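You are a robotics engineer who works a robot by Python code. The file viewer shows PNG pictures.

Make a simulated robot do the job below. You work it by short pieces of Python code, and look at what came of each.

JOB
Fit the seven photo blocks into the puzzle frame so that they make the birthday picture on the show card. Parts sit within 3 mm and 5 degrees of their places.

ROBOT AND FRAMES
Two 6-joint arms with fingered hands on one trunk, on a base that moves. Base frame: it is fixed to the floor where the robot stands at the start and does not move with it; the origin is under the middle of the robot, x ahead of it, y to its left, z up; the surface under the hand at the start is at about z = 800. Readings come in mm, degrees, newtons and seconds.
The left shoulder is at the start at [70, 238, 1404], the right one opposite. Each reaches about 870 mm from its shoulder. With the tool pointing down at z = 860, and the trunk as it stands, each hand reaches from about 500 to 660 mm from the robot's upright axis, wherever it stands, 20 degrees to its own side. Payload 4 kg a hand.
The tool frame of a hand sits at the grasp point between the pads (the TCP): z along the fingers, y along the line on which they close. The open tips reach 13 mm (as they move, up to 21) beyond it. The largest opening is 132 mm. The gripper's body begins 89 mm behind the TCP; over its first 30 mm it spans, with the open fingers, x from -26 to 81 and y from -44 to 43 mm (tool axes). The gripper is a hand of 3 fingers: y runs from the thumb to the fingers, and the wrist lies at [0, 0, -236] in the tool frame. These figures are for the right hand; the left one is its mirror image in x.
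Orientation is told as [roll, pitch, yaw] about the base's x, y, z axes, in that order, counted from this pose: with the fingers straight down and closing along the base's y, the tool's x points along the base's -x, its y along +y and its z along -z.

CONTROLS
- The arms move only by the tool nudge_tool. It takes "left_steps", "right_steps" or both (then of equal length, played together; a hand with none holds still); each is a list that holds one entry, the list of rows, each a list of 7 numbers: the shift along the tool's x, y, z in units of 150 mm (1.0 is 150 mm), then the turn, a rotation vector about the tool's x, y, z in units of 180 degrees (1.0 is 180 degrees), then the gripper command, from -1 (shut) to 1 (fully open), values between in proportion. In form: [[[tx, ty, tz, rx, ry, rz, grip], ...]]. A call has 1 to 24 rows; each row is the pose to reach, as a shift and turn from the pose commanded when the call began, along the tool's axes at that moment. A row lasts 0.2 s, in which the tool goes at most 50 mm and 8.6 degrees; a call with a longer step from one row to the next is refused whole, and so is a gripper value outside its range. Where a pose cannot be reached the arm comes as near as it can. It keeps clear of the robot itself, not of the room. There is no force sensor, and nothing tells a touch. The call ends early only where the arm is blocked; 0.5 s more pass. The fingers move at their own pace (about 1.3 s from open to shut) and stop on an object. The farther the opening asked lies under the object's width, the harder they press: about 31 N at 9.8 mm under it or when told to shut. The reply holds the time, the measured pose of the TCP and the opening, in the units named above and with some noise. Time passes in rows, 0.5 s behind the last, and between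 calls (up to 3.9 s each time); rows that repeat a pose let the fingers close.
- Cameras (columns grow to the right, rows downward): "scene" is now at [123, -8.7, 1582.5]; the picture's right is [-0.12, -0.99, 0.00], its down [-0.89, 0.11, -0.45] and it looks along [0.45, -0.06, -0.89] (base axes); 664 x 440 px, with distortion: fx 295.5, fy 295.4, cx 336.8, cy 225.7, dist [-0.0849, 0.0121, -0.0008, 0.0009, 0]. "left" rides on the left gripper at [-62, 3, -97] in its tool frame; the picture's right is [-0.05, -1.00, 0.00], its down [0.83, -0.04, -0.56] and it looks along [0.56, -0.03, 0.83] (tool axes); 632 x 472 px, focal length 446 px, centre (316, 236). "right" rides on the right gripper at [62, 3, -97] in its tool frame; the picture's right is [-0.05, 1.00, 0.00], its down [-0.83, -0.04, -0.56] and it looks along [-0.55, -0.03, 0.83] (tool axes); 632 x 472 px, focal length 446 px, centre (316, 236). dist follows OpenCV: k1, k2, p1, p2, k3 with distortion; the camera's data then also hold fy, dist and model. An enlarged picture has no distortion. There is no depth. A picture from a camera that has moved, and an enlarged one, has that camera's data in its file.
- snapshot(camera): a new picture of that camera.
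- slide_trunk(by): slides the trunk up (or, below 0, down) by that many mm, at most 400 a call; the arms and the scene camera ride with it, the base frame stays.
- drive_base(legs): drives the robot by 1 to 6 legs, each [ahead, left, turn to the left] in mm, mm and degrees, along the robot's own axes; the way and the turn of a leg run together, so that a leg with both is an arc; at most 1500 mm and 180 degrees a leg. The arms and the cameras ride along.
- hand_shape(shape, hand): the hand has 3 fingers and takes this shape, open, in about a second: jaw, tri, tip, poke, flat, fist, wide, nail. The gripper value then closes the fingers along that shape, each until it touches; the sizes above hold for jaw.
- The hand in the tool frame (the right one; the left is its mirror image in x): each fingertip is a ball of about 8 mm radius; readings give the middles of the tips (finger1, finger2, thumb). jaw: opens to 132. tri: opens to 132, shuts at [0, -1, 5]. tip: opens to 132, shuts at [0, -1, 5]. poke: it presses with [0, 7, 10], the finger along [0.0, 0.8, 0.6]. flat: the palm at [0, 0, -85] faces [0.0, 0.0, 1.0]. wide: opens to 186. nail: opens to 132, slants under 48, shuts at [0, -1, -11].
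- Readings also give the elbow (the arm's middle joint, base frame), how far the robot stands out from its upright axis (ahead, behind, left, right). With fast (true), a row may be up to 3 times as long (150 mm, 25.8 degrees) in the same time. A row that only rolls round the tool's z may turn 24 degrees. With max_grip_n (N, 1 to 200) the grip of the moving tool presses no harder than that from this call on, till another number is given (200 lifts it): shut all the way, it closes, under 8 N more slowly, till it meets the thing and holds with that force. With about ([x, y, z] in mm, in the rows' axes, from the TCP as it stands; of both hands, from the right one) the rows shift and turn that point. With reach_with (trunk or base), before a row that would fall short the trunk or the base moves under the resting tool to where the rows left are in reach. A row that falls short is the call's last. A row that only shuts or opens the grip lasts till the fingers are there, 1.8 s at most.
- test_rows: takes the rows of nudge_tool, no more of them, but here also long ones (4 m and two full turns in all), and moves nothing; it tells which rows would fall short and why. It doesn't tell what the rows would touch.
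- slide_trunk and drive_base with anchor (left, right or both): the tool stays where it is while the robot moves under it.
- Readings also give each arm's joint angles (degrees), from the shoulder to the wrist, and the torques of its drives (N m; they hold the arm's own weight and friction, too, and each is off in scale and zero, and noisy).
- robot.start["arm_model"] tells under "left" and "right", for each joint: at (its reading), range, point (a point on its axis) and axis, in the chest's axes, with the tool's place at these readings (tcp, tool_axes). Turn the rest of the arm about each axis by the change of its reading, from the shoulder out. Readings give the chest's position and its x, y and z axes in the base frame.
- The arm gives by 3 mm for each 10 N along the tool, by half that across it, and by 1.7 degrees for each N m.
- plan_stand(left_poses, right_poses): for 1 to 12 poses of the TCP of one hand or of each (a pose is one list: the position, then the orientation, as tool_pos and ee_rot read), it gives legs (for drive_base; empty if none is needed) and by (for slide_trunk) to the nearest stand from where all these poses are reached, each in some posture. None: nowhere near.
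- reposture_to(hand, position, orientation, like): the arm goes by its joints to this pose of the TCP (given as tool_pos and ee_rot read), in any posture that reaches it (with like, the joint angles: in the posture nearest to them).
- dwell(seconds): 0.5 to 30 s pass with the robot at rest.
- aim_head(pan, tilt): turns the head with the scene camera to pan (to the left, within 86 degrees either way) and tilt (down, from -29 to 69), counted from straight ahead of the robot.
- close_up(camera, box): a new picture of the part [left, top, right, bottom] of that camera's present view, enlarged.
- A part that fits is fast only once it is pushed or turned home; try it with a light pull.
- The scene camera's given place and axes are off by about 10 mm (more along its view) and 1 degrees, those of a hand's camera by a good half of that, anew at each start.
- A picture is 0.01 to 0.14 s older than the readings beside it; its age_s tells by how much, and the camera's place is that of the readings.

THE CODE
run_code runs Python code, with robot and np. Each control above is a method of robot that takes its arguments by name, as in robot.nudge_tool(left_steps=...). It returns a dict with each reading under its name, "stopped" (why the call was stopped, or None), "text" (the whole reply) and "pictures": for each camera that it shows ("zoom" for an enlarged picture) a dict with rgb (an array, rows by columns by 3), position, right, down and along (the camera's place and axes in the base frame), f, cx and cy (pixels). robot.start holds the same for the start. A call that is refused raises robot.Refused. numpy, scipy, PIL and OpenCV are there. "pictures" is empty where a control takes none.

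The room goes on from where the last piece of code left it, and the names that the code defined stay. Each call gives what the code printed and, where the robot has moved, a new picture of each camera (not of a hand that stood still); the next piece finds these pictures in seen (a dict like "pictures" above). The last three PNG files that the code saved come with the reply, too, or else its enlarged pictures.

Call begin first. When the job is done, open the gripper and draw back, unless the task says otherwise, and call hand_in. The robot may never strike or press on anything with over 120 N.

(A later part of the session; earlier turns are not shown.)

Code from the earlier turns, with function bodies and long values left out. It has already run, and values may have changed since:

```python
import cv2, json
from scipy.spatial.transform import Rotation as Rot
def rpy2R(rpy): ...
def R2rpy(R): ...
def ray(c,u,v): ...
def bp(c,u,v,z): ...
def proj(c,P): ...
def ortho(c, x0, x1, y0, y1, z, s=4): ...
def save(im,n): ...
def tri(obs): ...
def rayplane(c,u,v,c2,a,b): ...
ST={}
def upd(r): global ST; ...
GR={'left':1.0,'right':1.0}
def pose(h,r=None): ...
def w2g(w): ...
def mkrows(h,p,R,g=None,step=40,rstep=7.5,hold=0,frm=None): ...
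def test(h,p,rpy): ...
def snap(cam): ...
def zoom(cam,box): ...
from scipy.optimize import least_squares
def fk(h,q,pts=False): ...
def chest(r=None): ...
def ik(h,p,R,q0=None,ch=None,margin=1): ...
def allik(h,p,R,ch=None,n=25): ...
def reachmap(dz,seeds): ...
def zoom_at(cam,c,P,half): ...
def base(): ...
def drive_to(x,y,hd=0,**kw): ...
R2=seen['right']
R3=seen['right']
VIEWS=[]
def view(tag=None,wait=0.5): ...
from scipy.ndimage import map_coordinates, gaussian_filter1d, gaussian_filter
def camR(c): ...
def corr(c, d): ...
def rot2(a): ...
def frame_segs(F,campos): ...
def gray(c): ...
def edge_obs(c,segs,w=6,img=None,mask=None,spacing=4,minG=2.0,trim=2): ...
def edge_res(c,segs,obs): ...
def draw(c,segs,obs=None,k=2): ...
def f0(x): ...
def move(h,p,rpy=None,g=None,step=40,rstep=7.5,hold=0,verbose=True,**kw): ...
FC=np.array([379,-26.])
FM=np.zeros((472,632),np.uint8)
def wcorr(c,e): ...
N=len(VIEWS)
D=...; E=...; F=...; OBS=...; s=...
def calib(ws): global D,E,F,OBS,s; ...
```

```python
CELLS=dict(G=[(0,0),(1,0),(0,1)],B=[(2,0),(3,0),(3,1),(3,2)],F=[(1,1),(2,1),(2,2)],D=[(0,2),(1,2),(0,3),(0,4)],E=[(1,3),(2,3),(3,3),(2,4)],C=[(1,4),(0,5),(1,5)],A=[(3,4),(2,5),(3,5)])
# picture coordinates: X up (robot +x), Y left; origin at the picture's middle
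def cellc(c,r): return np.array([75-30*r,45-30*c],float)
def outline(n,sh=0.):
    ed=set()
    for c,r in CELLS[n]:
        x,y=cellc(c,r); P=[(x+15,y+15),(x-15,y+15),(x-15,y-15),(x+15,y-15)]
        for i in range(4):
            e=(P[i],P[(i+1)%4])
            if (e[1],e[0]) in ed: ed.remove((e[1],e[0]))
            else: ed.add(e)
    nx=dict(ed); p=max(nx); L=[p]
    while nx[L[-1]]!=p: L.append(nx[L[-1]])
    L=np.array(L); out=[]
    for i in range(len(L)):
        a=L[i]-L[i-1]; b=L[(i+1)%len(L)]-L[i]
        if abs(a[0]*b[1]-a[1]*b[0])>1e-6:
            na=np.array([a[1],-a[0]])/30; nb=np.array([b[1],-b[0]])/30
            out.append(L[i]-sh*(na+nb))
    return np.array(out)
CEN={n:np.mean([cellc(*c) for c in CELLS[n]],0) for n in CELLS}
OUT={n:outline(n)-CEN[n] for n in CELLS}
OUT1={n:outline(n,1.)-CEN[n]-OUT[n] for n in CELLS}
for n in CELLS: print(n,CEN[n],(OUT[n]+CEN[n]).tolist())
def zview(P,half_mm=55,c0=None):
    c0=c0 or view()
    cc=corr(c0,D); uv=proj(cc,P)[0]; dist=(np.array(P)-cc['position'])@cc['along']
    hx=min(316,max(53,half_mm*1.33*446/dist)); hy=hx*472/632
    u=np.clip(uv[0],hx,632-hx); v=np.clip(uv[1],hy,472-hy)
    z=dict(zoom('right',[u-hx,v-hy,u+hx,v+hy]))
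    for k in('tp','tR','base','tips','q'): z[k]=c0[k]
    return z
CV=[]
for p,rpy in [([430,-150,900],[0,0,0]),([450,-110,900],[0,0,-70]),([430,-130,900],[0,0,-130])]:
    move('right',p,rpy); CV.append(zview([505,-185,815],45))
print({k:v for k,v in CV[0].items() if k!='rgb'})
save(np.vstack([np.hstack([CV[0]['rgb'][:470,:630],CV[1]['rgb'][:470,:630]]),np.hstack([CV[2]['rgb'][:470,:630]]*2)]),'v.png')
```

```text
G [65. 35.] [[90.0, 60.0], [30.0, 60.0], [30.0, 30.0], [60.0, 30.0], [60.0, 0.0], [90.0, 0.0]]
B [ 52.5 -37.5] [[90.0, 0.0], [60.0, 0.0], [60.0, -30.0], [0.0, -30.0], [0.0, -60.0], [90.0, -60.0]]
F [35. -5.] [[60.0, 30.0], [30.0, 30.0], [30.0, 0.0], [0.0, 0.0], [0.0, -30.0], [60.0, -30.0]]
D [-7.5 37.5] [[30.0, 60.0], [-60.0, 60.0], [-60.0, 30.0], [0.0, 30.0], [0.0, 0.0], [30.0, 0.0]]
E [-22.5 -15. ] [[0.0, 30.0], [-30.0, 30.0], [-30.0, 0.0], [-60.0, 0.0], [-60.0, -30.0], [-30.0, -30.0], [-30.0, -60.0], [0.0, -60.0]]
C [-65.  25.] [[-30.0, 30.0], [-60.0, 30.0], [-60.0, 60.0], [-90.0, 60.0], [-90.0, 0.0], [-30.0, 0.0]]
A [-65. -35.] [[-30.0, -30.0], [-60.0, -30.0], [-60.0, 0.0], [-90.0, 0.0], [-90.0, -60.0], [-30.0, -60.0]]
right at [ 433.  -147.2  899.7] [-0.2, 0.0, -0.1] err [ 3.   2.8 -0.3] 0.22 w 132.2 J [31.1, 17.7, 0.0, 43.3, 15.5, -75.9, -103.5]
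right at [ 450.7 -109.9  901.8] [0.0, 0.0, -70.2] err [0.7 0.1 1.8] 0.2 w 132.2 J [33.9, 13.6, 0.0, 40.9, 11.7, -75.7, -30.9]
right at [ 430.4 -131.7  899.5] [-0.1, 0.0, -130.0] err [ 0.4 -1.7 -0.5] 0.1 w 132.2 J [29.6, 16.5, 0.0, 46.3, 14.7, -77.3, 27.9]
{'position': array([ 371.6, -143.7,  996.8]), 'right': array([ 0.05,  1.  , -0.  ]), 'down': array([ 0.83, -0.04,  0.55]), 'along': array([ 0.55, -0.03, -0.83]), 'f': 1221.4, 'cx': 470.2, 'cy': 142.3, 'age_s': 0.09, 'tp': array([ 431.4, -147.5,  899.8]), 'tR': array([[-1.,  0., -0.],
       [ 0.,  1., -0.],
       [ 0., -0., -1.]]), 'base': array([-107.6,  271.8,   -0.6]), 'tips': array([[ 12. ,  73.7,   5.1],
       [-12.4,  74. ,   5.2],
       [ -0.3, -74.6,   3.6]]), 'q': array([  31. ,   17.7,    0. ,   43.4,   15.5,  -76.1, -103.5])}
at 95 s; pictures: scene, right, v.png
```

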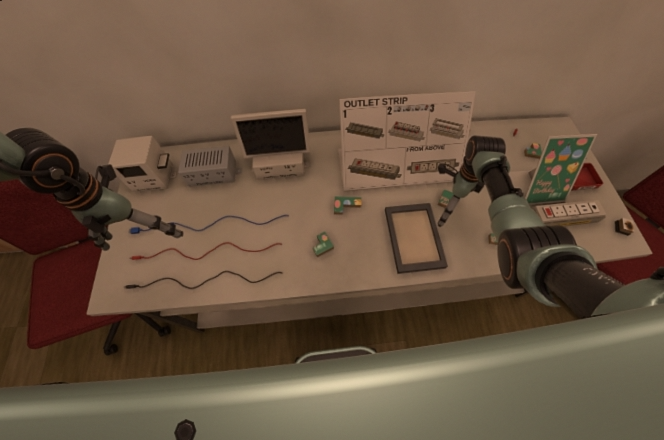

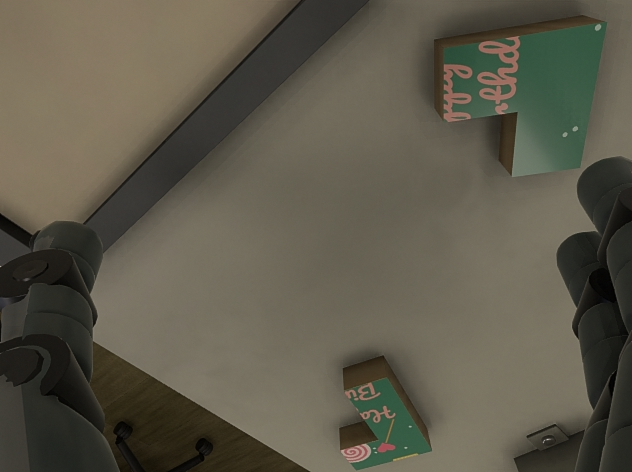

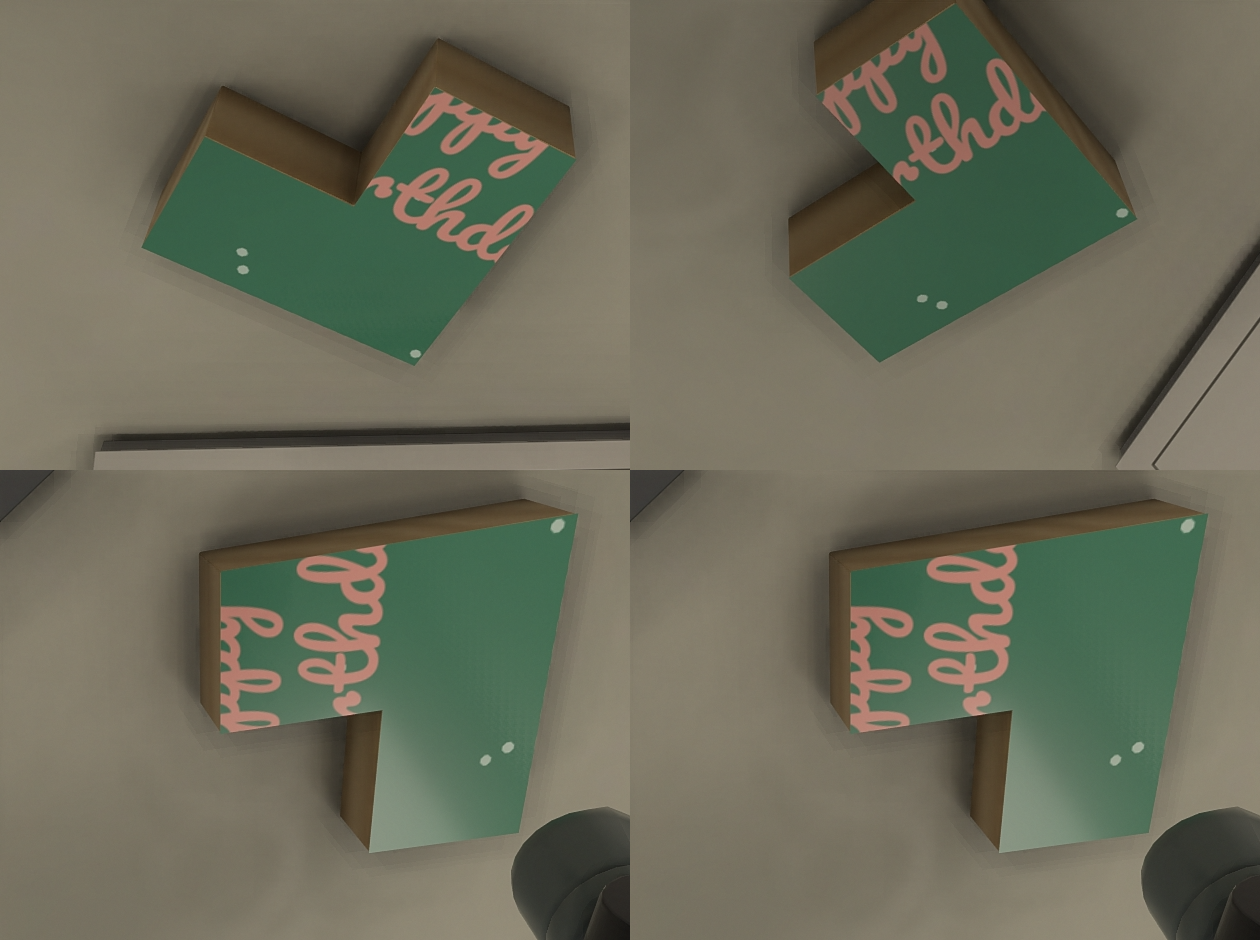

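```python
def T_of(x,y,z,yaw,rx=0,ry=0):
    T=np.eye(4); T[:3,:3]=Rot.from_euler('xyz',[rx,ry,yaw],degrees=True).as_matrix(); T[:3,3]=[x,y,z]; return T
def block_segs(n,T,campos,sh=0.4,h=None,bottom=False):
    # T: pose of the middle of the top face
    h=BH if h is None else h
    O=OUT[n]+sh*OUT1[n]; P=np.c_[O,np.zeros(len(O))]@T[:3,:3].T+T[:3,3]; dz=-h*T[:3,2]; segs=[]
    for i in range(len(P)):
        a,b=P[i],P[(i+1)%len(P)]; t=(b-a)/np.linalg.norm(b-a); nn=np.cross(t,T[:3,2]); vis=(campos-a)@nn
        segs.append(dict(key=(n,i,'t'),a=a,b=b,n=nn,pol=-1,use=True,vis=vis))
        if bottom: segs.append(dict(key=(n,i,'b'),a=a+dz,b=b+dz,n=nn,pol=1,use=vis>25,vis=vis))
    return segs
def green(c):
    if 'gr' not in c:
        f=c['rgb'].astype(float); x=100*(f[...,1]-f[...,0])/(f[...,1]+f[...,0]+10)
        c['gr']=gaussian_filter(np.clip(x,-22,40),0.7)
    return c['gr']
def block_obs(c,segs,w,mask=None):
    o=edge_obs(c,[s for s in segs if s['key'][2]=='t'],w=w,img=green(c),mask=mask,spacing=2,minG=2.5,trim=2)
    o.update(edge_obs(c,[s for s in segs if s['key'][2]=='b'],w=w,mask=mask,spacing=2,minG=1.5,trim=3))
    return o
def gmask(c):
    return gaussian_filter((green(c)>8).astype(float),1.0)
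def coarse(n,c,x,y,z,yaw,rad=25,ang=20):
    # match the block outline to the non-table top in a top-down view
    cc=dict(c); cc['rgb']=(np.dstack([gmask(c)]*3)*255).astype(np.uint8); S=2; hw=60+rad
    im=ortho(cc,x-hw,x+hw,y-hw,y+hw,z,S)[...,0].astype(np.float32)/255; best=None
    for a in np.arange(yaw-ang,yaw+ang+.1,1.5):
        O=OUT[n]@rot2(a).T; t=np.zeros((120*S,120*S),np.float32)
        pts=np.c_[(60-O[:,1])*S-.5,(60-O[:,0])*S-.5]
        cv2.fillPoly(t,[np.round(pts*16).astype(np.int32)],1.0,cv2.LINE_8,4)
        ring=cv2.dilate(t,np.ones((13,13),np.uint8))-t
        m=cv2.matchTemplate(im,t-2*ring,cv2.TM_CCORR); _,v,_,l=cv2.minMaxLoc(m)
        if best is None or v>best[0]: best=(v,x+rad-l[1]/S,y+rad-l[0]/S,a,v/t.sum())
    return best[1:]
BH=20.
for c in CV: print(coarse('C',corr(c,D),505,-185,820,146))
x=np.r_[coarse('C',corr(CV[0],D),505,-185,820,146)[:3],820,0.4,20,np.zeros(18)]
for w in [14,6,3]:
    def cam(i,x): return wcorr(corr(CV[i],D),x[6+6*i:12+6*i])
    def sg(i,x): return block_segs('C',T_of(x[0],x[1],x[3],x[2]),cam(i,x)['position'],x[4],x[5],True)
    ob=[block_obs(cam(i,x),sg(i,x),w) for i in range(3)]
    def f(x):
        r=np.concatenate([edge_res(cam(i,x),sg(i,x),ob[i]) for i in range(3)])/.5
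        e=x[6:].reshape(3,6)
        return np.concatenate([np.sign(r)*np.sqrt(np.log1p(r*r)),(e[:,:3]/.6).ravel(),(e[:,3:]/.07).ravel(),[(x[3]-x[5]-799.9)/.3]])
    s=least_squares(f,x); x=s.x; print(x[:6],x[6:],np.sqrt(np.diag(np.linalg.inv(s.jac.T@s.jac)))[:6])
save(draw(cam(0,x),sg(0,x),ob[0]),'v.png')
```

```text
(501.0, -175.0, np.float64(145.5), np.float32(0.7734976))
(501.0, -174.0, np.float64(145.5), np.float32(0.77718145))
(502.0, -174.0, np.float64(145.5), np.float32(0.6861608))
[ 503.12 -175.84  145.84  817.34    0.32   17.84] [-1.1   0.1   0.98 -0.05 -0.07 -0.05  0.47  0.16  0.48 -0.01 -0.04  0.07  0.63 -0.26  0.15 -0.07  0.01  0.  ] [0.37 0.37 0.05 0.23 0.02 0.04]
[ 503.13 -175.82  145.84  817.33    0.32   17.83] [-1.11  0.12  0.95 -0.04 -0.08 -0.05  0.42  0.16  0.48 -0.01 -0.05  0.08  0.69 -0.27  0.17 -0.06  0.03 -0.  ] [0.37 0.37 0.05 0.23 0.02 0.04]
[ 503.15 -175.84  145.84  817.32    0.32   17.83] [-1.11  0.1   0.96 -0.04 -0.09 -0.05  0.42  0.17  0.5  -0.01 -0.06  0.08  0.7  -0.27  0.18 -0.06  0.02 -0.  ] [0.37 0.37 0.05 0.23 0.02 0.04]
at 95 s; pictures: v.png
```

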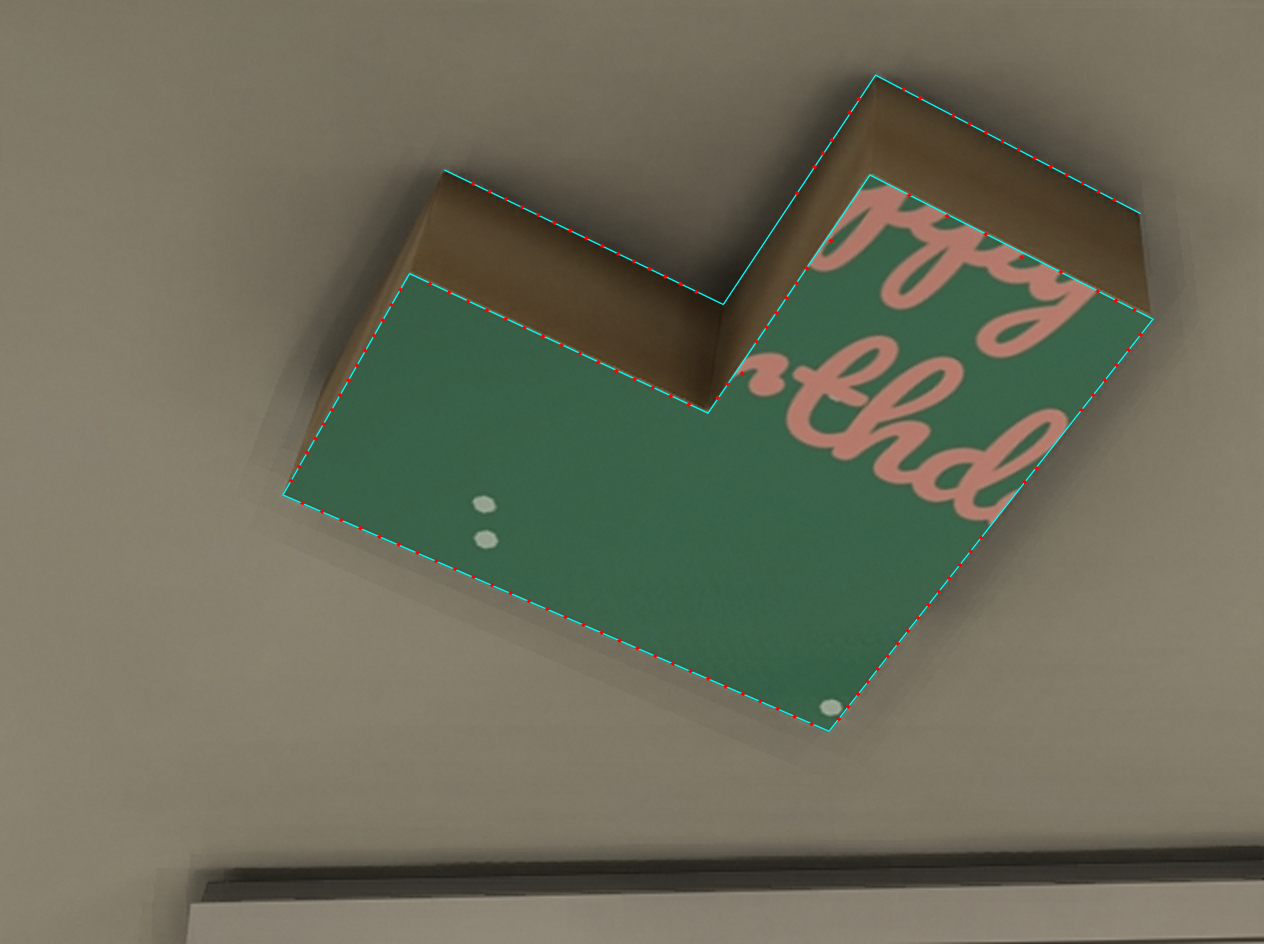

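```python
BH=17.9; SH=0.33
move('right',[340,-60,920],[0,0,-90])
def grip(w,h='right',**kw):
    GR[h]=w2g(w)
    r=upd(robot.nudge_tool(**{h+'_steps':[[[0,0,0,0,0,0,GR[h]]]]},**kw))
    return r
ims=[];sc=[]
TIPS={}
for w in [100,80,70,60,50,40,30,20]:
    r=grip(w); print(w,r['right_grip_width'],r['right_fingertips'],r['right_tool_pos']); TIPS[w]=np.array(r['right_fingertips'])
    if w in(60,30):
        ims.append(snap('right')['rgb'][:440]); S=snap('scene'); sc.append(zoom_at('scene',S,pose('right')[0]+[0,0,40],56)['rgb'][:440,:632])
save(np.vstack([np.hstack(ims),np.hstack(sc)]),'v.png')
```

```text
right at [339.1 -61.9 918.7] [0.2, 0.1, -90.3] err [-0.9 -1.9 -1.3] 0.37 w 132.2 J [6.4, 13.6, 0.0, 84.1, 13.6, -90.4, -1.6]
100 94.9 [[12.5, 56.5, 5.0], [-12.4, 56.1, 5.5], [-0.3, -57.7, 4.4]] [339.2, -62.0, 918.5]
80 78.8 [[12.0, 46.6, 4.7], [-11.6, 47.0, 4.8], [0.1, -48.8, 3.7]] [339.2, -62.0, 918.5]
70 69.6 [[12.4, 42.1, 5.0], [-11.9, 43.3, 5.2], [-0.1, -44.9, 3.5]] [339.2, -62.0, 918.5]
60 59.8 [[12.1, 37.8, 6.2], [-11.3, 38.2, 4.9], [-0.2, -39.1, 4.1]] [339.3, -62.0, 918.5]
50 42.9 [[11.7, 28.0, 3.5], [-12.2, 28.1, 4.9], [-0.2, -27.8, 2.7]] [339.2, -62.0, 918.5]
40 38.8 [[11.6, 27.4, 5.2], [-11.1, 27.1, 4.7], [0.3, -28.0, 4.3]] [339.2, -62.0, 918.5]
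30 29.5 [[11.5, 21.3, 5.3], [-12.4, 22.2, 5.7], [0.5, -24.1, 4.2]] [339.3, -62.0, 918.5]
20 21.3 [[11.8, 17.7, 4.5], [-12.2, 17.5, 4.9], [0.6, -19.2, 4.3]] [339.3, -62.0, 918.5]
at 106 s; pictures: scene, right, v.png
```

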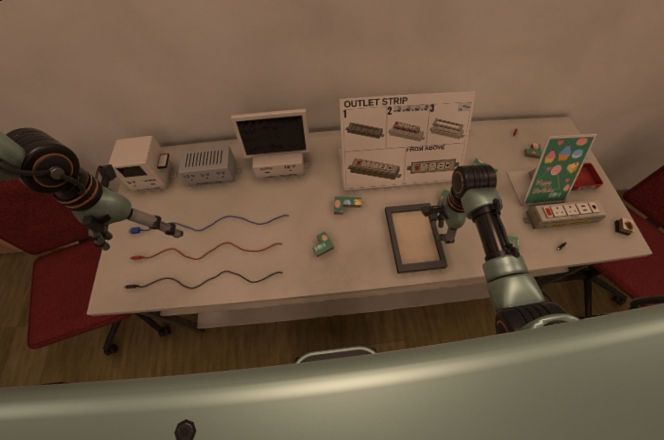

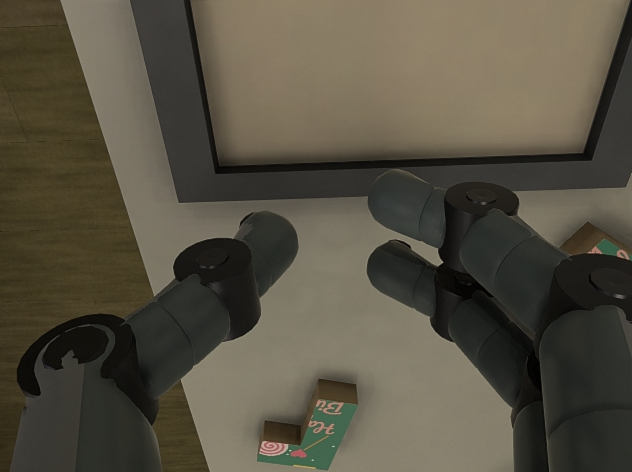

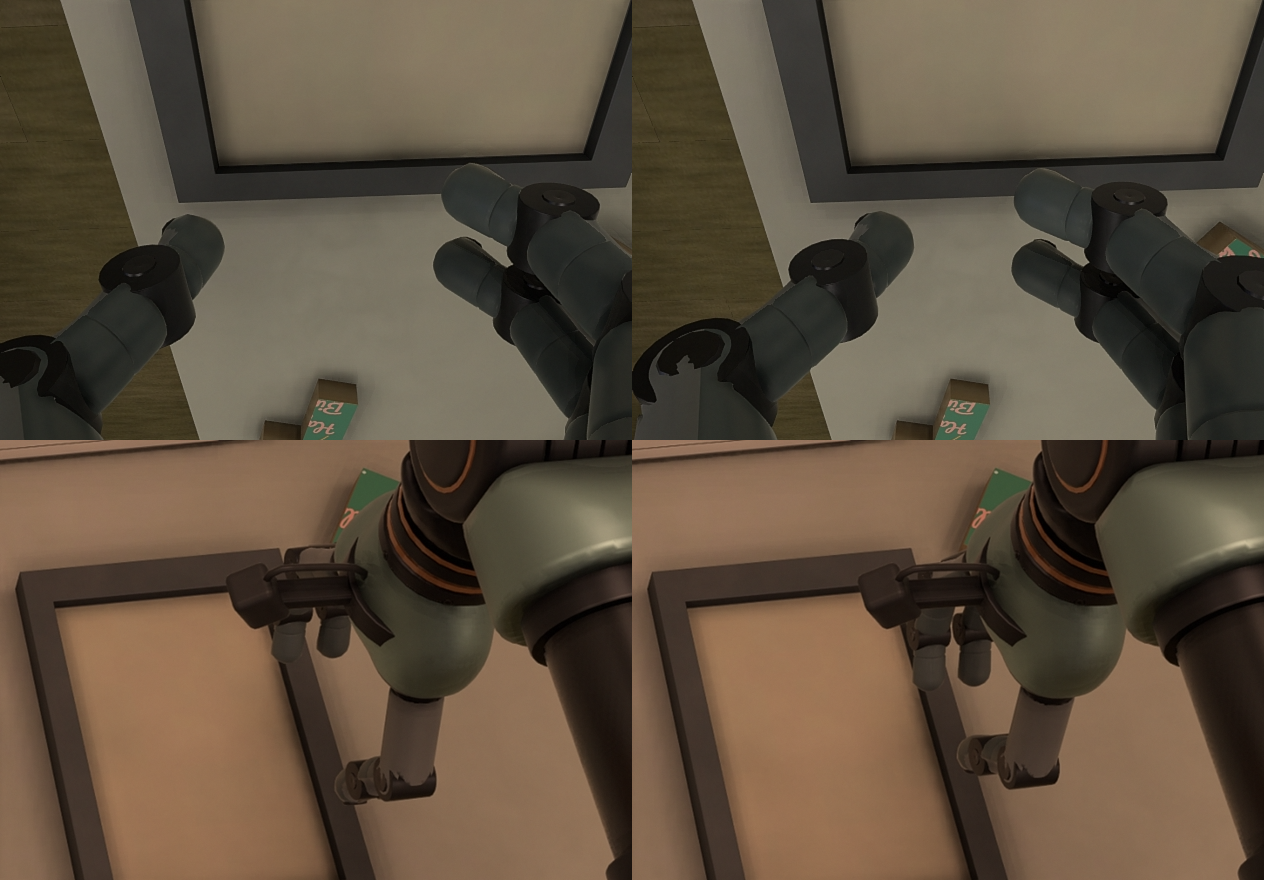

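```python
vv=[v for v in VIEWS+CV if 'tp' in v]
MP=np.mean([v['tR'].T@(v['position']-v['tp']) for v in vv],0)
MR=Rot.from_matrix([v['tR'].T@camR(v) for v in vv]).mean().as_matrix()
print(MP,MR, np.std([v['tR'].T@(v['position']-v['tp']) for v in vv],0))
MPt=MP+MR@D[:3]; MRt=MR@Rot.from_rotvec(D[3:],degrees=True).as_matrix(); print('true mount',MPt)
def toolof(c):
    # tool pose implied by a corrected camera
    R=camR(c)@MRt.T; return np.array(c['position'])-R@MPt,R
def fmask(c,grow=0):
    p,R=toolof(c); H,W=c['rgb'].shape[:2]; m=np.zeros((H,W),np.uint8)
    for t in c['tips']:
        sg=np.sign(t[1]); ch=[t,t+[0,sg*6,-21],t+[0,sg*16,-48],np.array([t[0],sg*max(38,abs(t[1])*.6+22),-75])]; rad=[10.5,15,17,18]
        for i in range(3):
            for a in np.linspace(0,1,12):
                P=p+R@(ch[i]*(1-a)+ch[i+1]*a); rr=rad[i]*(1-a)+rad[i+1]*a+grow; Z=(P-c['position'])@c['along']
                if Z<15: continue
                uv=proj(c,P)[0]; k=np.linalg.norm(P-c['position'])/Z
                cv2.circle(m,(int(uv[0]),int(uv[1])),int(rr*c['f']/Z*(1+k)/2),1,-1)
    return m
def rob(r,s=.5): r=r/s; return np.sign(r)*np.sqrt(np.log1p(r*r))
def locate(c0,ws=(8,3,2),extra_mask=None,e0=None):
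    gray(c0); c1=corr(c0,D); e=np.zeros(6) if e0 is None else e0.copy()
    m=fmask(c1)
    if extra_mask is not None: m=m|extra_mask
    for w in ws:
        c=wcorr(c1,e); sg=frame_segs(F,c['position'])
        if w>3:
            for s_ in sg:
                if s_['pol']<0: s_['use']=False
        ob=edge_obs(c,sg,w=w,mask=m,spacing=3,minG=1.5)
        f=lambda e: np.concatenate([rob(edge_res(wcorr(c1,e),sg,ob),max(.5,w/6)),e[:3]/.8,e[3:]/.08])
        s=least_squares(f,e); e=s.x
    sd=np.sqrt(np.diag(np.linalg.inv(s.jac.T@s.jac)))
    return wcorr(c1,e),e,sd,sg,ob,m
def rel(d=(0,0,0),dyaw=0,g=None,hold=0,n=1,h='right',rv=None,**kw):
    # relative move in base axes from the commanded pose
    Rc=pose(h)[1]; dt=Rc.T@np.array(d,float); rvt=Rc.T@(np.array([0,0,dyaw],float) if rv is None else np.array(rv,float))
    if g is not None: GR[h]=g
    rows=[list(map(float,dt*(i+1)/n/150))+list(map(float,rvt*(i+1)/n/180))+[float(GR[h])] for i in range(n)]
    return upd(robot.nudge_tool(**{h+'_steps':[rows+[rows[-1]]*hold]},**kw))
def grip(w,h='right',hold=3,**kw):
    return rel(g=w2g(w),hold=hold,h=h,**kw)
grip(45)
move('right',[378,-40,850],[0,0,-90])
move('right',[378,-40,832],[0,0,-90],step=10)
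c0=view(); c,e,sd,sg,ob,m=locate(c0); print(e,sd,toolof(c)[0],c0['tp'])
c['rgb']=(c['rgb']*(1-.4*m[...,None])+[0,0,80]*m[...,None]).astype(np.uint8); save(draw(c,sg,ob),'v.png')
```

```text
[ 61.91   3.52 -97.83] [[-0.05 -0.83 -0.55]
 [ 1.   -0.04 -0.03]
 [-0.   -0.56  0.83]] [1.04 1.01 0.88]
true mount [ 69.67   0.27 -98.32]
right at [377.  -38.7 850.2] [0.0, 0.1, -89.8] err [-1.   1.3  0.2] 0.22 w 44.5 J [16.6, 7.4, 0.0, 59.5, 7.4, -76.2, -4.6]
right at [379.9 -40.7 831.9] [-0.1, -0.4, -89.7] err [ 1.9 -0.7 -0.1] 0.51 w 44.5 J [18.9, 7.0, 0.0, 52.6, 6.6, -71.7, -5.0]
[-0.76 -0.52  0.3  -0.11  0.04 -0.03] [0.24 0.2  0.11 0.07 0.06 0.06] [379.97 -40.01 831.88] [379.6 -40.8 832.3]
at 109 s; pictures: scene, right, v.png
```

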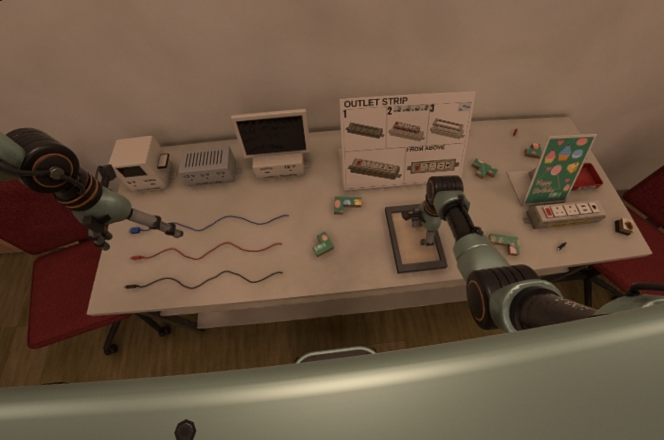

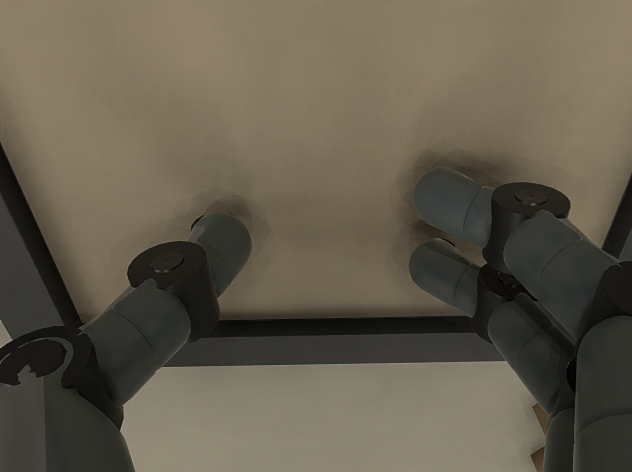

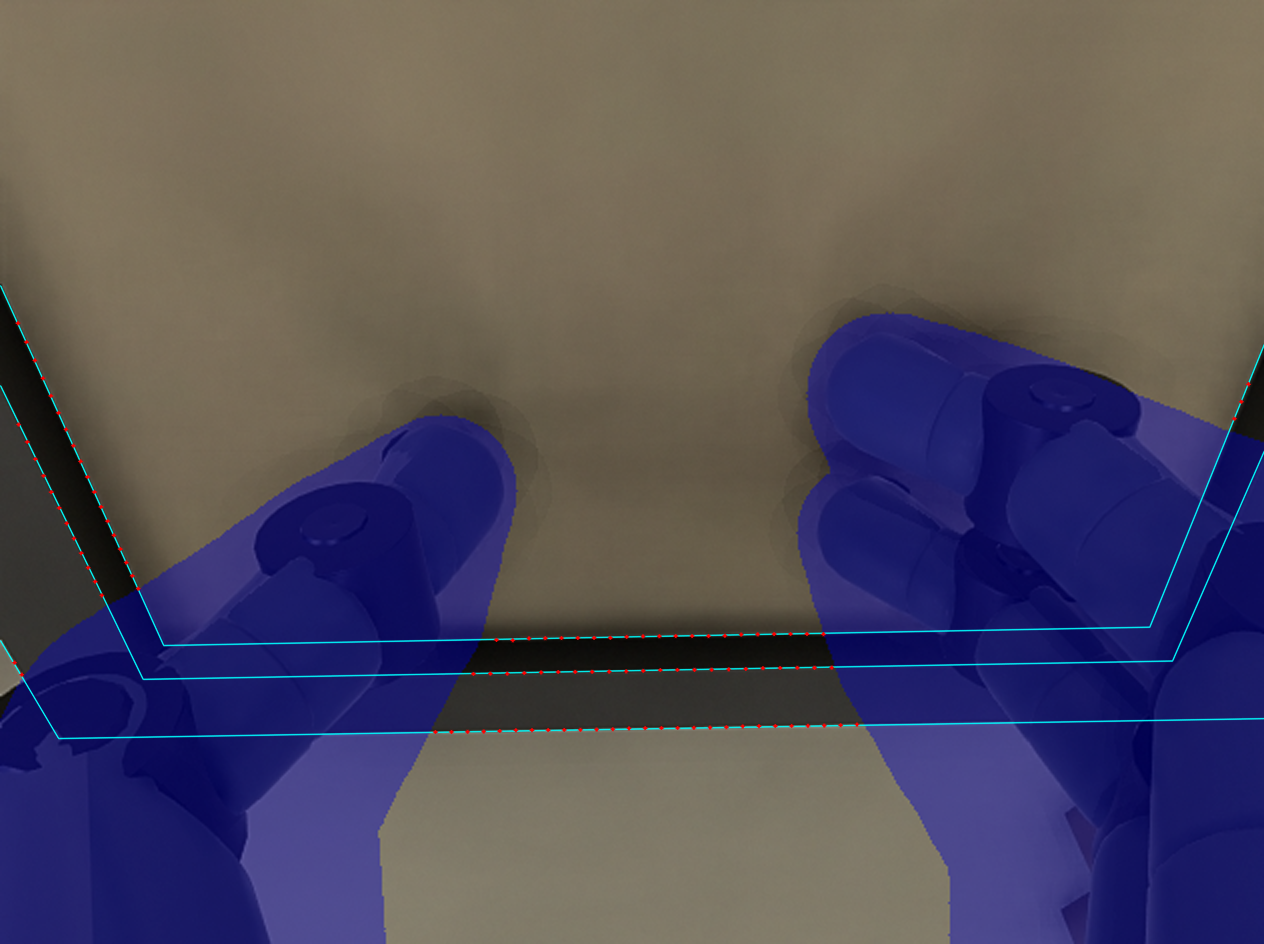

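```python
def show_loc(tag=''):
    c0=view(wait=0); c,e,sd,sg,ob,m=locate(c0); p,R=toolof(c)
    print(tag,'vis',p,R2rpy(R),'read',c0['tp'],'tips',c0['tips'][:,1:].ravel(),'tq',ST['right_joint torques'])
    return p
rel([0,0,-4]); p=show_loc()
for i in range(6):
    rel([0,0,-1]); p=show_loc(i)
rel([0,0,10]); show_loc('up')
for d in [[.5,0,0],[.5,0,0],[-.5,0,0],[0,.5,0],[0,.5,0],[0,-.5,0]]:
    rel(d); show_loc(d)
```

```text
vis [381.23 -39.6  828.85] [ -0.11  -0.55 -89.8 ] read [381.1 -40.2 829.5] tips [ 30.1   4.9  29.9   4.8 -30.5   3.5] tq [10.14, 0.79, 0.02, 6.04, 0.12, 0.22, -0.13]
0 vis [381.28 -39.48 827.32] [ -0.09  -0.44 -89.77] read [380.2 -40.8 826.8] tips [ 30.1   4.9  29.9   4.8 -30.5   3.5] tq [10.74, 1.65, -0.13, 6.09, 0.22, 0.22, -0.11]
1 vis [381.51 -39.54 827.24] [ -0.07  -0.44 -89.76] read [380.5 -40.9 826.9] tips [ 30.1   4.9  29.9   4.8 -30.5   3.5] tq [9.88, 1.56, 0.12, 6.42, 0.17, 0.12, -0.07]
2 vis [381.82 -39.59 826.74] [ -0.07  -0.49 -89.78] read [380.7 -40.9 826.4] tips [ 30.1   4.9  29.9   4.8 -32.2   4.6] tq [10.01, -0.09, -0.16, 5.27, 0.28, 0.43, -0.12]
3 vis [381.86 -39.59 826.72] [ -0.08  -0.5  -89.77] read [380.7 -40.9 826.3] tips [ 30.1   4.9  29.9   4.8 -32.2   4.6] tq [9.97, 0.03, -0.11, 5.68, 0.34, 0.29, -0.11]
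4 vis [381.99 -40.11 826.29] [  0.17  -0.49 -89.81] read [381.6 -40.2 827.1] tips [ 28.8   5.2  29.9   4.8 -32.2   4.6] tq [8.72, -0.09, -0.07, 4.49, 0.54, 0.39, -0.16]
5 vis [382.35 -39.73 826.6 ] [  0.18  -0.45 -89.8 ] read [381.7 -40.2 827. ] tips [ 28.8   5.2  29.9   4.8 -32.2   4.6] tq [8.33, -0.44, 0.05, 4.19, 0.49, 0.52, -0.1]
up vis [381.51 -41.57 831.23] [ -0.1   -0.47 -89.8 ] read [381.5 -42.2 832.3] tips [ 33.8   5.9  29.9   4.8 -32.2   4.6] tq [9.65, 1.36, 0.0, 6.52, 0.12, 0.08, -0.09]
[0.5, 0, 0] vis [381.34 -40.51 832.26] [ -0.15  -0.48 -89.82] read [380.8 -40.  832.6] tips [ 30.5   5.2  29.9   4.8 -32.2   4.6] tq [9.99, 0.85, 0.0, 6.45, 0.08, 0.06, -0.08]
[0.5, 0, 0] vis [382.82 -39.68 832.02] [ -0.12  -0.47 -89.82] read [382.4 -40.4 832.2] tips [ 30.5   5.2  29.9   4.8 -32.2   4.6] tq [10.28, 0.85, 0.03, 5.95, 0.12, 0.12, -0.09]
[-0.5, 0, 0] vis [382.19 -39.58 832.01] [ -0.08  -0.48 -89.8 ] read [381.1 -40.7 832.1] tips [ 30.5   5.2  29.9   4.8 -32.2   4.6] tq [9.87, 1.57, -0.19, 6.68, 0.23, 0.14, -0.13]
[0, 0.5, 0] vis [381.57 -39.96 831.95] [ -0.09  -0.48 -89.8 ] read [381.1 -40.8 832.1] tips [ 30.5   5.2  29.9   4.8 -32.2   4.6] tq [10.67, 1.55, 0.02, 5.85, 0.16, 0.2, -0.1]
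[0, 0.5, 0] vis [381.79 -40.02 831.91] [ -0.09  -0.49 -89.8 ] read [381.3 -40.9 832.1] tips [ 30.5   5.2  29.9   4.8 -32.2   4.6] tq [10.22, 1.39, 0.0, 6.2, 0.17, 0.15, -0.1]
[0, -0.5, 0] vis [381.2  -40.29 832.89] [ -0.1   -0.5  -89.81] read [381.4 -41.1 834.2] tips [ 30.5   5.2  29.9   4.8 -32.2   4.6] tq [9.7, 1.68, -0.03, 6.44, 0.28, 0.13, -0.1]
at 116 s; pictures: scene
```

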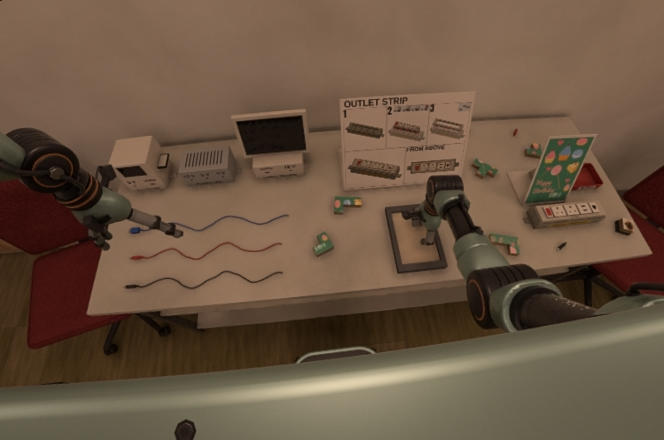

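```python
rel([0,0,40],n=2)
c0=view()
def tipdraw(c0,Dx):
    c=corr(c0,Dx); mp=MP+MR@Dx[:3]; R=camR(c)@MRt.T; p=c['position']-R@mp
    k=3; im=cv2.resize(c0['rgb'],None,fx=k,fy=k,interpolation=cv2.INTER_CUBIC); im=np.clip(im*1.6,0,255).astype(np.uint8)
    for t in c0['tips']:
        P=p+R@t; v=P-c['position']; dd=np.linalg.norm(v); v/=dd; a=np.cross(v,[0,0,1]); a/=np.linalg.norm(a); b=np.cross(v,a)
        th=np.linspace(0,6.283,60); uv=proj(c,P+8*(np.outer(np.cos(th),a)+np.outer(np.sin(th),b)))
        cv2.polylines(im,[(((uv+.5)*k-.5)*16).astype(np.int32)],True,(255,255,0),1,cv2.LINE_AA,4)
    return im[140*k:330*k,150*k:520*k]
D2=D.copy(); D2[:3]+=MR.T@[0,0,-3.]
save(np.vstack([tipdraw(c0,D),tipdraw(c0,D2)]),'v.png'); print(c0['tips'])
```

```text
[[ 12.   30.5   5.2]
 [-11.8  29.9   4.8]
 [ -0.2 -32.2   4.6]]
at 117 s; pictures: scene, right, v.png
```

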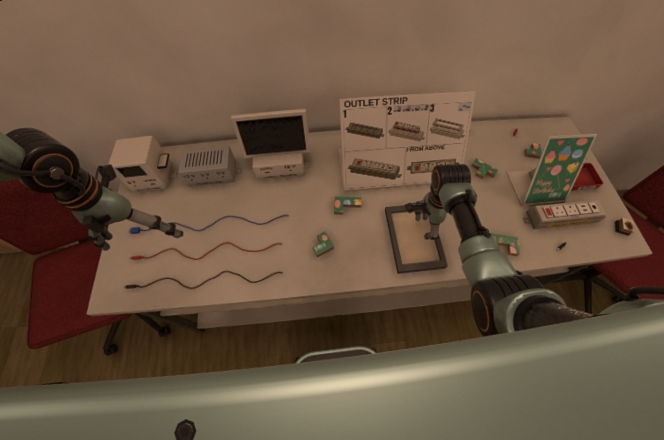

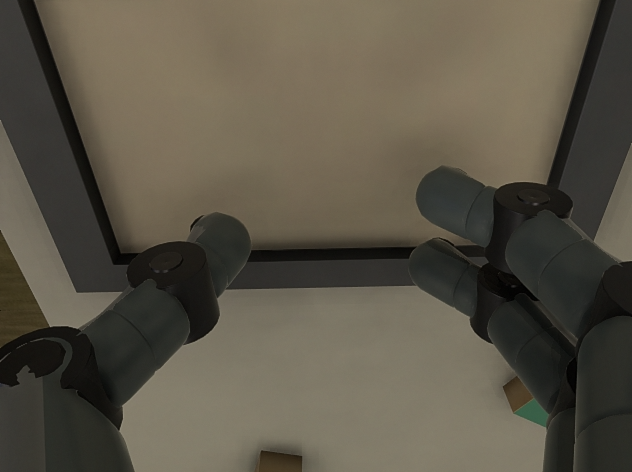

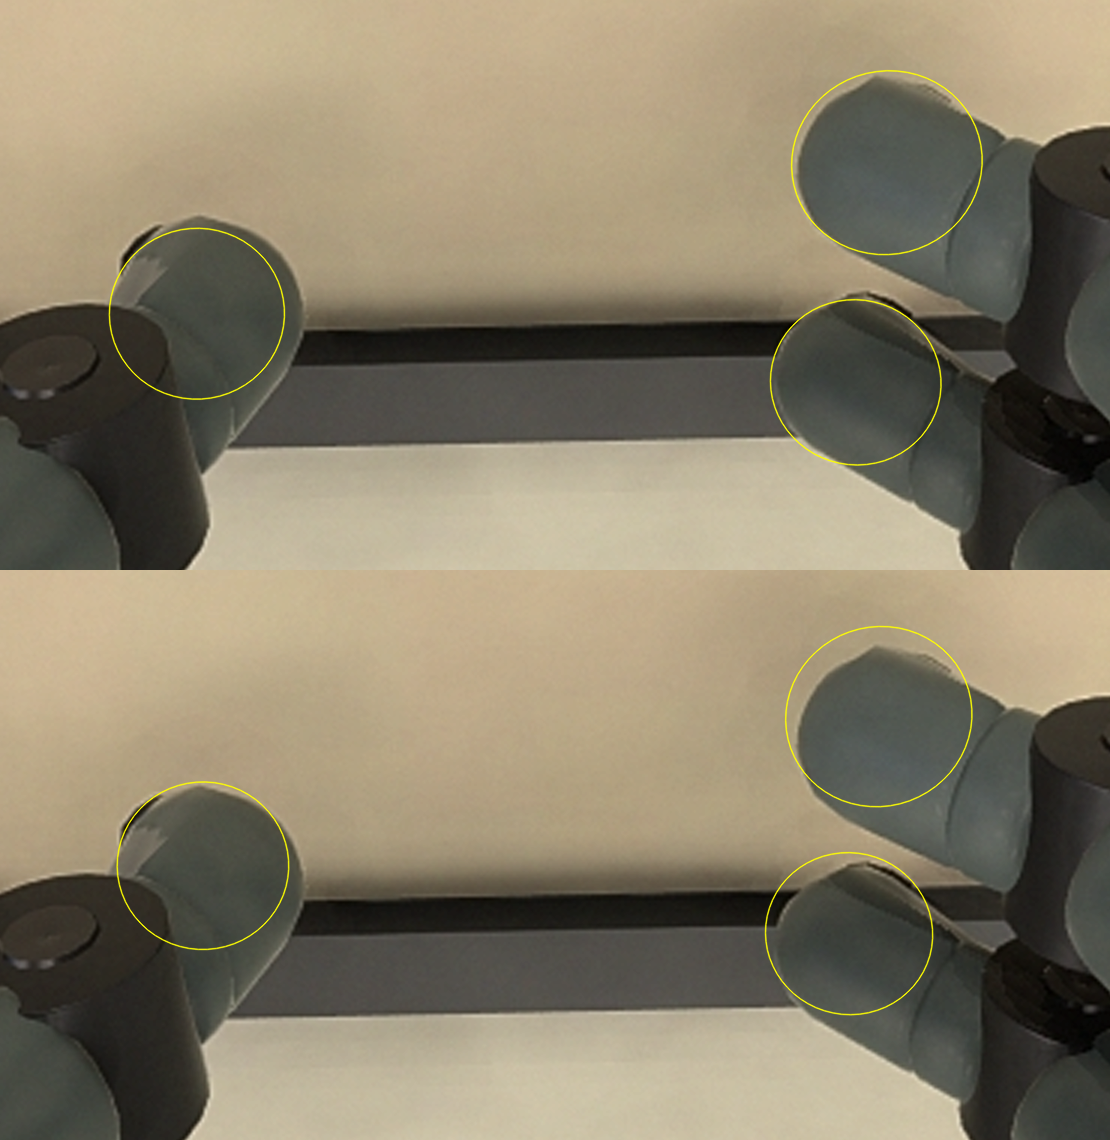

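```python
def tipdraw(c0,Dx,tips):
    c=corr(c0,Dx); mp=MP+MR@Dx[:3]; R=camR(c)@MRt.T; p=c['position']-R@mp
    k=2; im=cv2.resize(c0['rgb'],None,fx=k,fy=k,interpolation=cv2.INTER_CUBIC); im=np.clip(im*1.6,0,255).astype(np.uint8)
    for t in tips:
        P=p+R@t; v=P-c['position']; dd=np.linalg.norm(v); v/=dd; a=np.cross(v,[0,0,1]); a/=np.linalg.norm(a); b=np.cross(v,a)
        th=np.linspace(0,6.283,60); uv=proj(c,P+8*(np.outer(np.cos(th),a)+np.outer(np.sin(th),b)))
        cv2.polylines(im,[(((uv+.5)*k-.5)*16).astype(np.int32)],True,(255,255,0),1,cv2.LINE_AA,4)
    return im[140*k:330*k]
v=VIEWS[13]
save(np.vstack([tipdraw(v,D,v['tips']),tipdraw(v,D2,v['tips'])]),'v.png')
z=zoom('right',[380,150,540,270]); z2=zoom('right',[150,180,310,300]); save(np.clip(np.hstack([z2['rgb'],z['rgb']])*1.5,0,255).astype(np.uint8),'z1.png')
```

```text
at 117 s; pictures: v.png, z1.png
```

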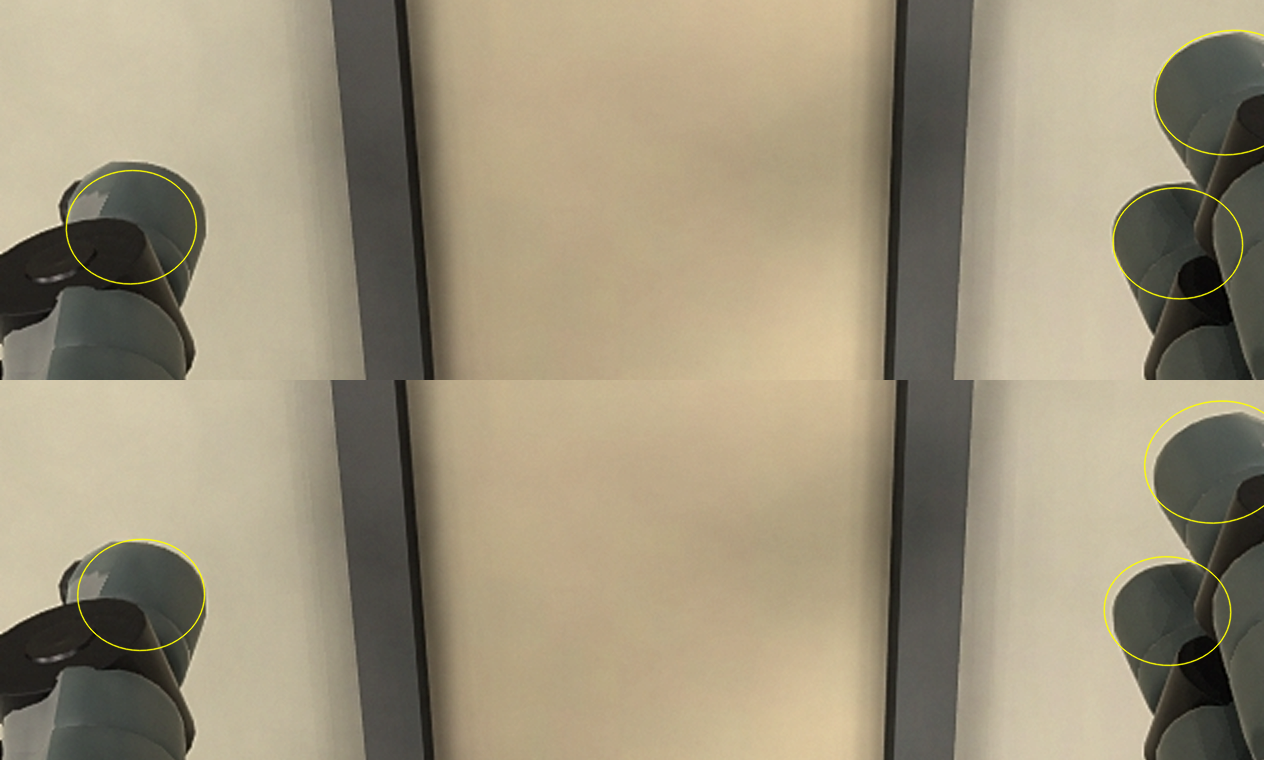

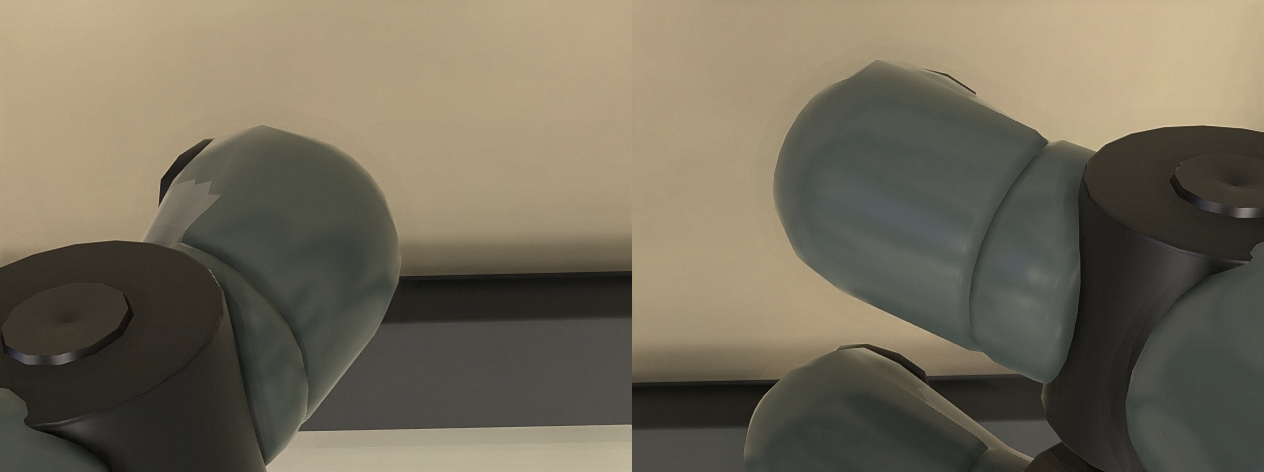

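```python
ZT=799.9; ZTOP=ZT+BH
def stand_for(P,hd=30,rel_=(480,-300)):
    b=np.array(P[:2],float)-rot2(hd)@np.array(rel_,float); drive_to(b[0],b[1],hd); upd(robot.dwell(seconds=1.5))
def wrap(a): return (a+180)%360-180
def turn_to(p,yaw,tilt=0,**kw):
    # goes round the way that keeps the last joint inside its range
    p0,Rc=pose('right'); y0=R2rpy(Rc)[2]; q7=ST['right_joint angles'][6]
    d=wrap(yaw-y0)
    if abs(q7-d)>175: d-=360*np.sign(d)
    n=int(np.ceil(abs(d)/150)) or 1
    for i in range(1,n+1):
        move('right',p0+(np.array(p)-p0)*i/n,[0,tilt if i==n else 0,y0+d*i/n],**kw)
def fit_table(n,c,x,z=None,ws=(12,5,3),mask=None,free_z=False):
    z=ZTOP if z is None else z; x=np.r_[x[:3],z]; k=max(1,c['f']/446/1.5)
    sgf=lambda x: block_segs(n,T_of(x[0],x[1],x[3],x[2]),c['position'],SH)
    for w in ws:
        ob=block_obs(c,sgf(x),w*k,mask)
        s=least_squares(lambda x: np.r_[rob(edge_res(c,sgf(x),ob),max(.5,w/6)*k),(x[3]-z)/(1.0 if free_z else .01)],x); x=s.x
    r=edge_res(c,sgf(x),ob)
    return x,sgf(x),ob,(int((abs(r)<1*k).sum()),len(r))
BP=dict(A=[384,254,21],B=[525,162,80],C=[503,-176,146],D=[311,-328,-107],E=[615,-347,-45],F=[810,-324,83])
def find(n,rad=25,ang=15,show=True,z=None,wait=.5):
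    c0=view(wait=wait); green(c0); c=corr(c0,D); z=ZTOP if z is None else z
    x=BP[n]
    if rad: x=coarse(n,c,BP[n][0],BP[n][1],z,BP[n][2],rad,ang)
    x,sg,ob,q=fit_table(n,c,np.array(x[:3],float),z=z,mask=fmask(c),free_z=True)
    print(n,'x,y,yaw,z',x,'inliers',q); BP[n]=x[:3].copy()
    if show: save(draw(c,sg,ob),'v.png')
    return x,c
move('right',[378,-40,960],[0,0,-110],g=w2g(84))
upd(robot.slide_trunk(by=-40))
stand_for(BP['A'])
turn_to([384+35,254+15,890],-159)
x,c=find('A')
```

```text
right at [379.5 -39.5 960. ] [-0.3, 0.1, -110.4] err [1.5 0.5 0. ] 0.51 w 81.4 J [13.7, 10.0, 0.0, 83.3, 10.0, -97.2, 18.8]
base [-185.9  269.5   30. ] stands [568.0, 264.0, 519.0, 348.0] R [391.4, 252.2, 921.2] L [-9.4, 789.8, 1105.5]
right at [418.2 268.7 889.1] [0.0, -0.2, -159.0] err [-0.8 -0.3 -0.9] 0.2 w 81.4 J [20.0, 8.2, 0.0, 69.0, 7.8, -89.2, 95.9]
A x,y,yaw,z [387.32 263.63  22.16 817.8 ] inliers (109, 110)
at 127 s; pictures: scene, right, left, v.png
```

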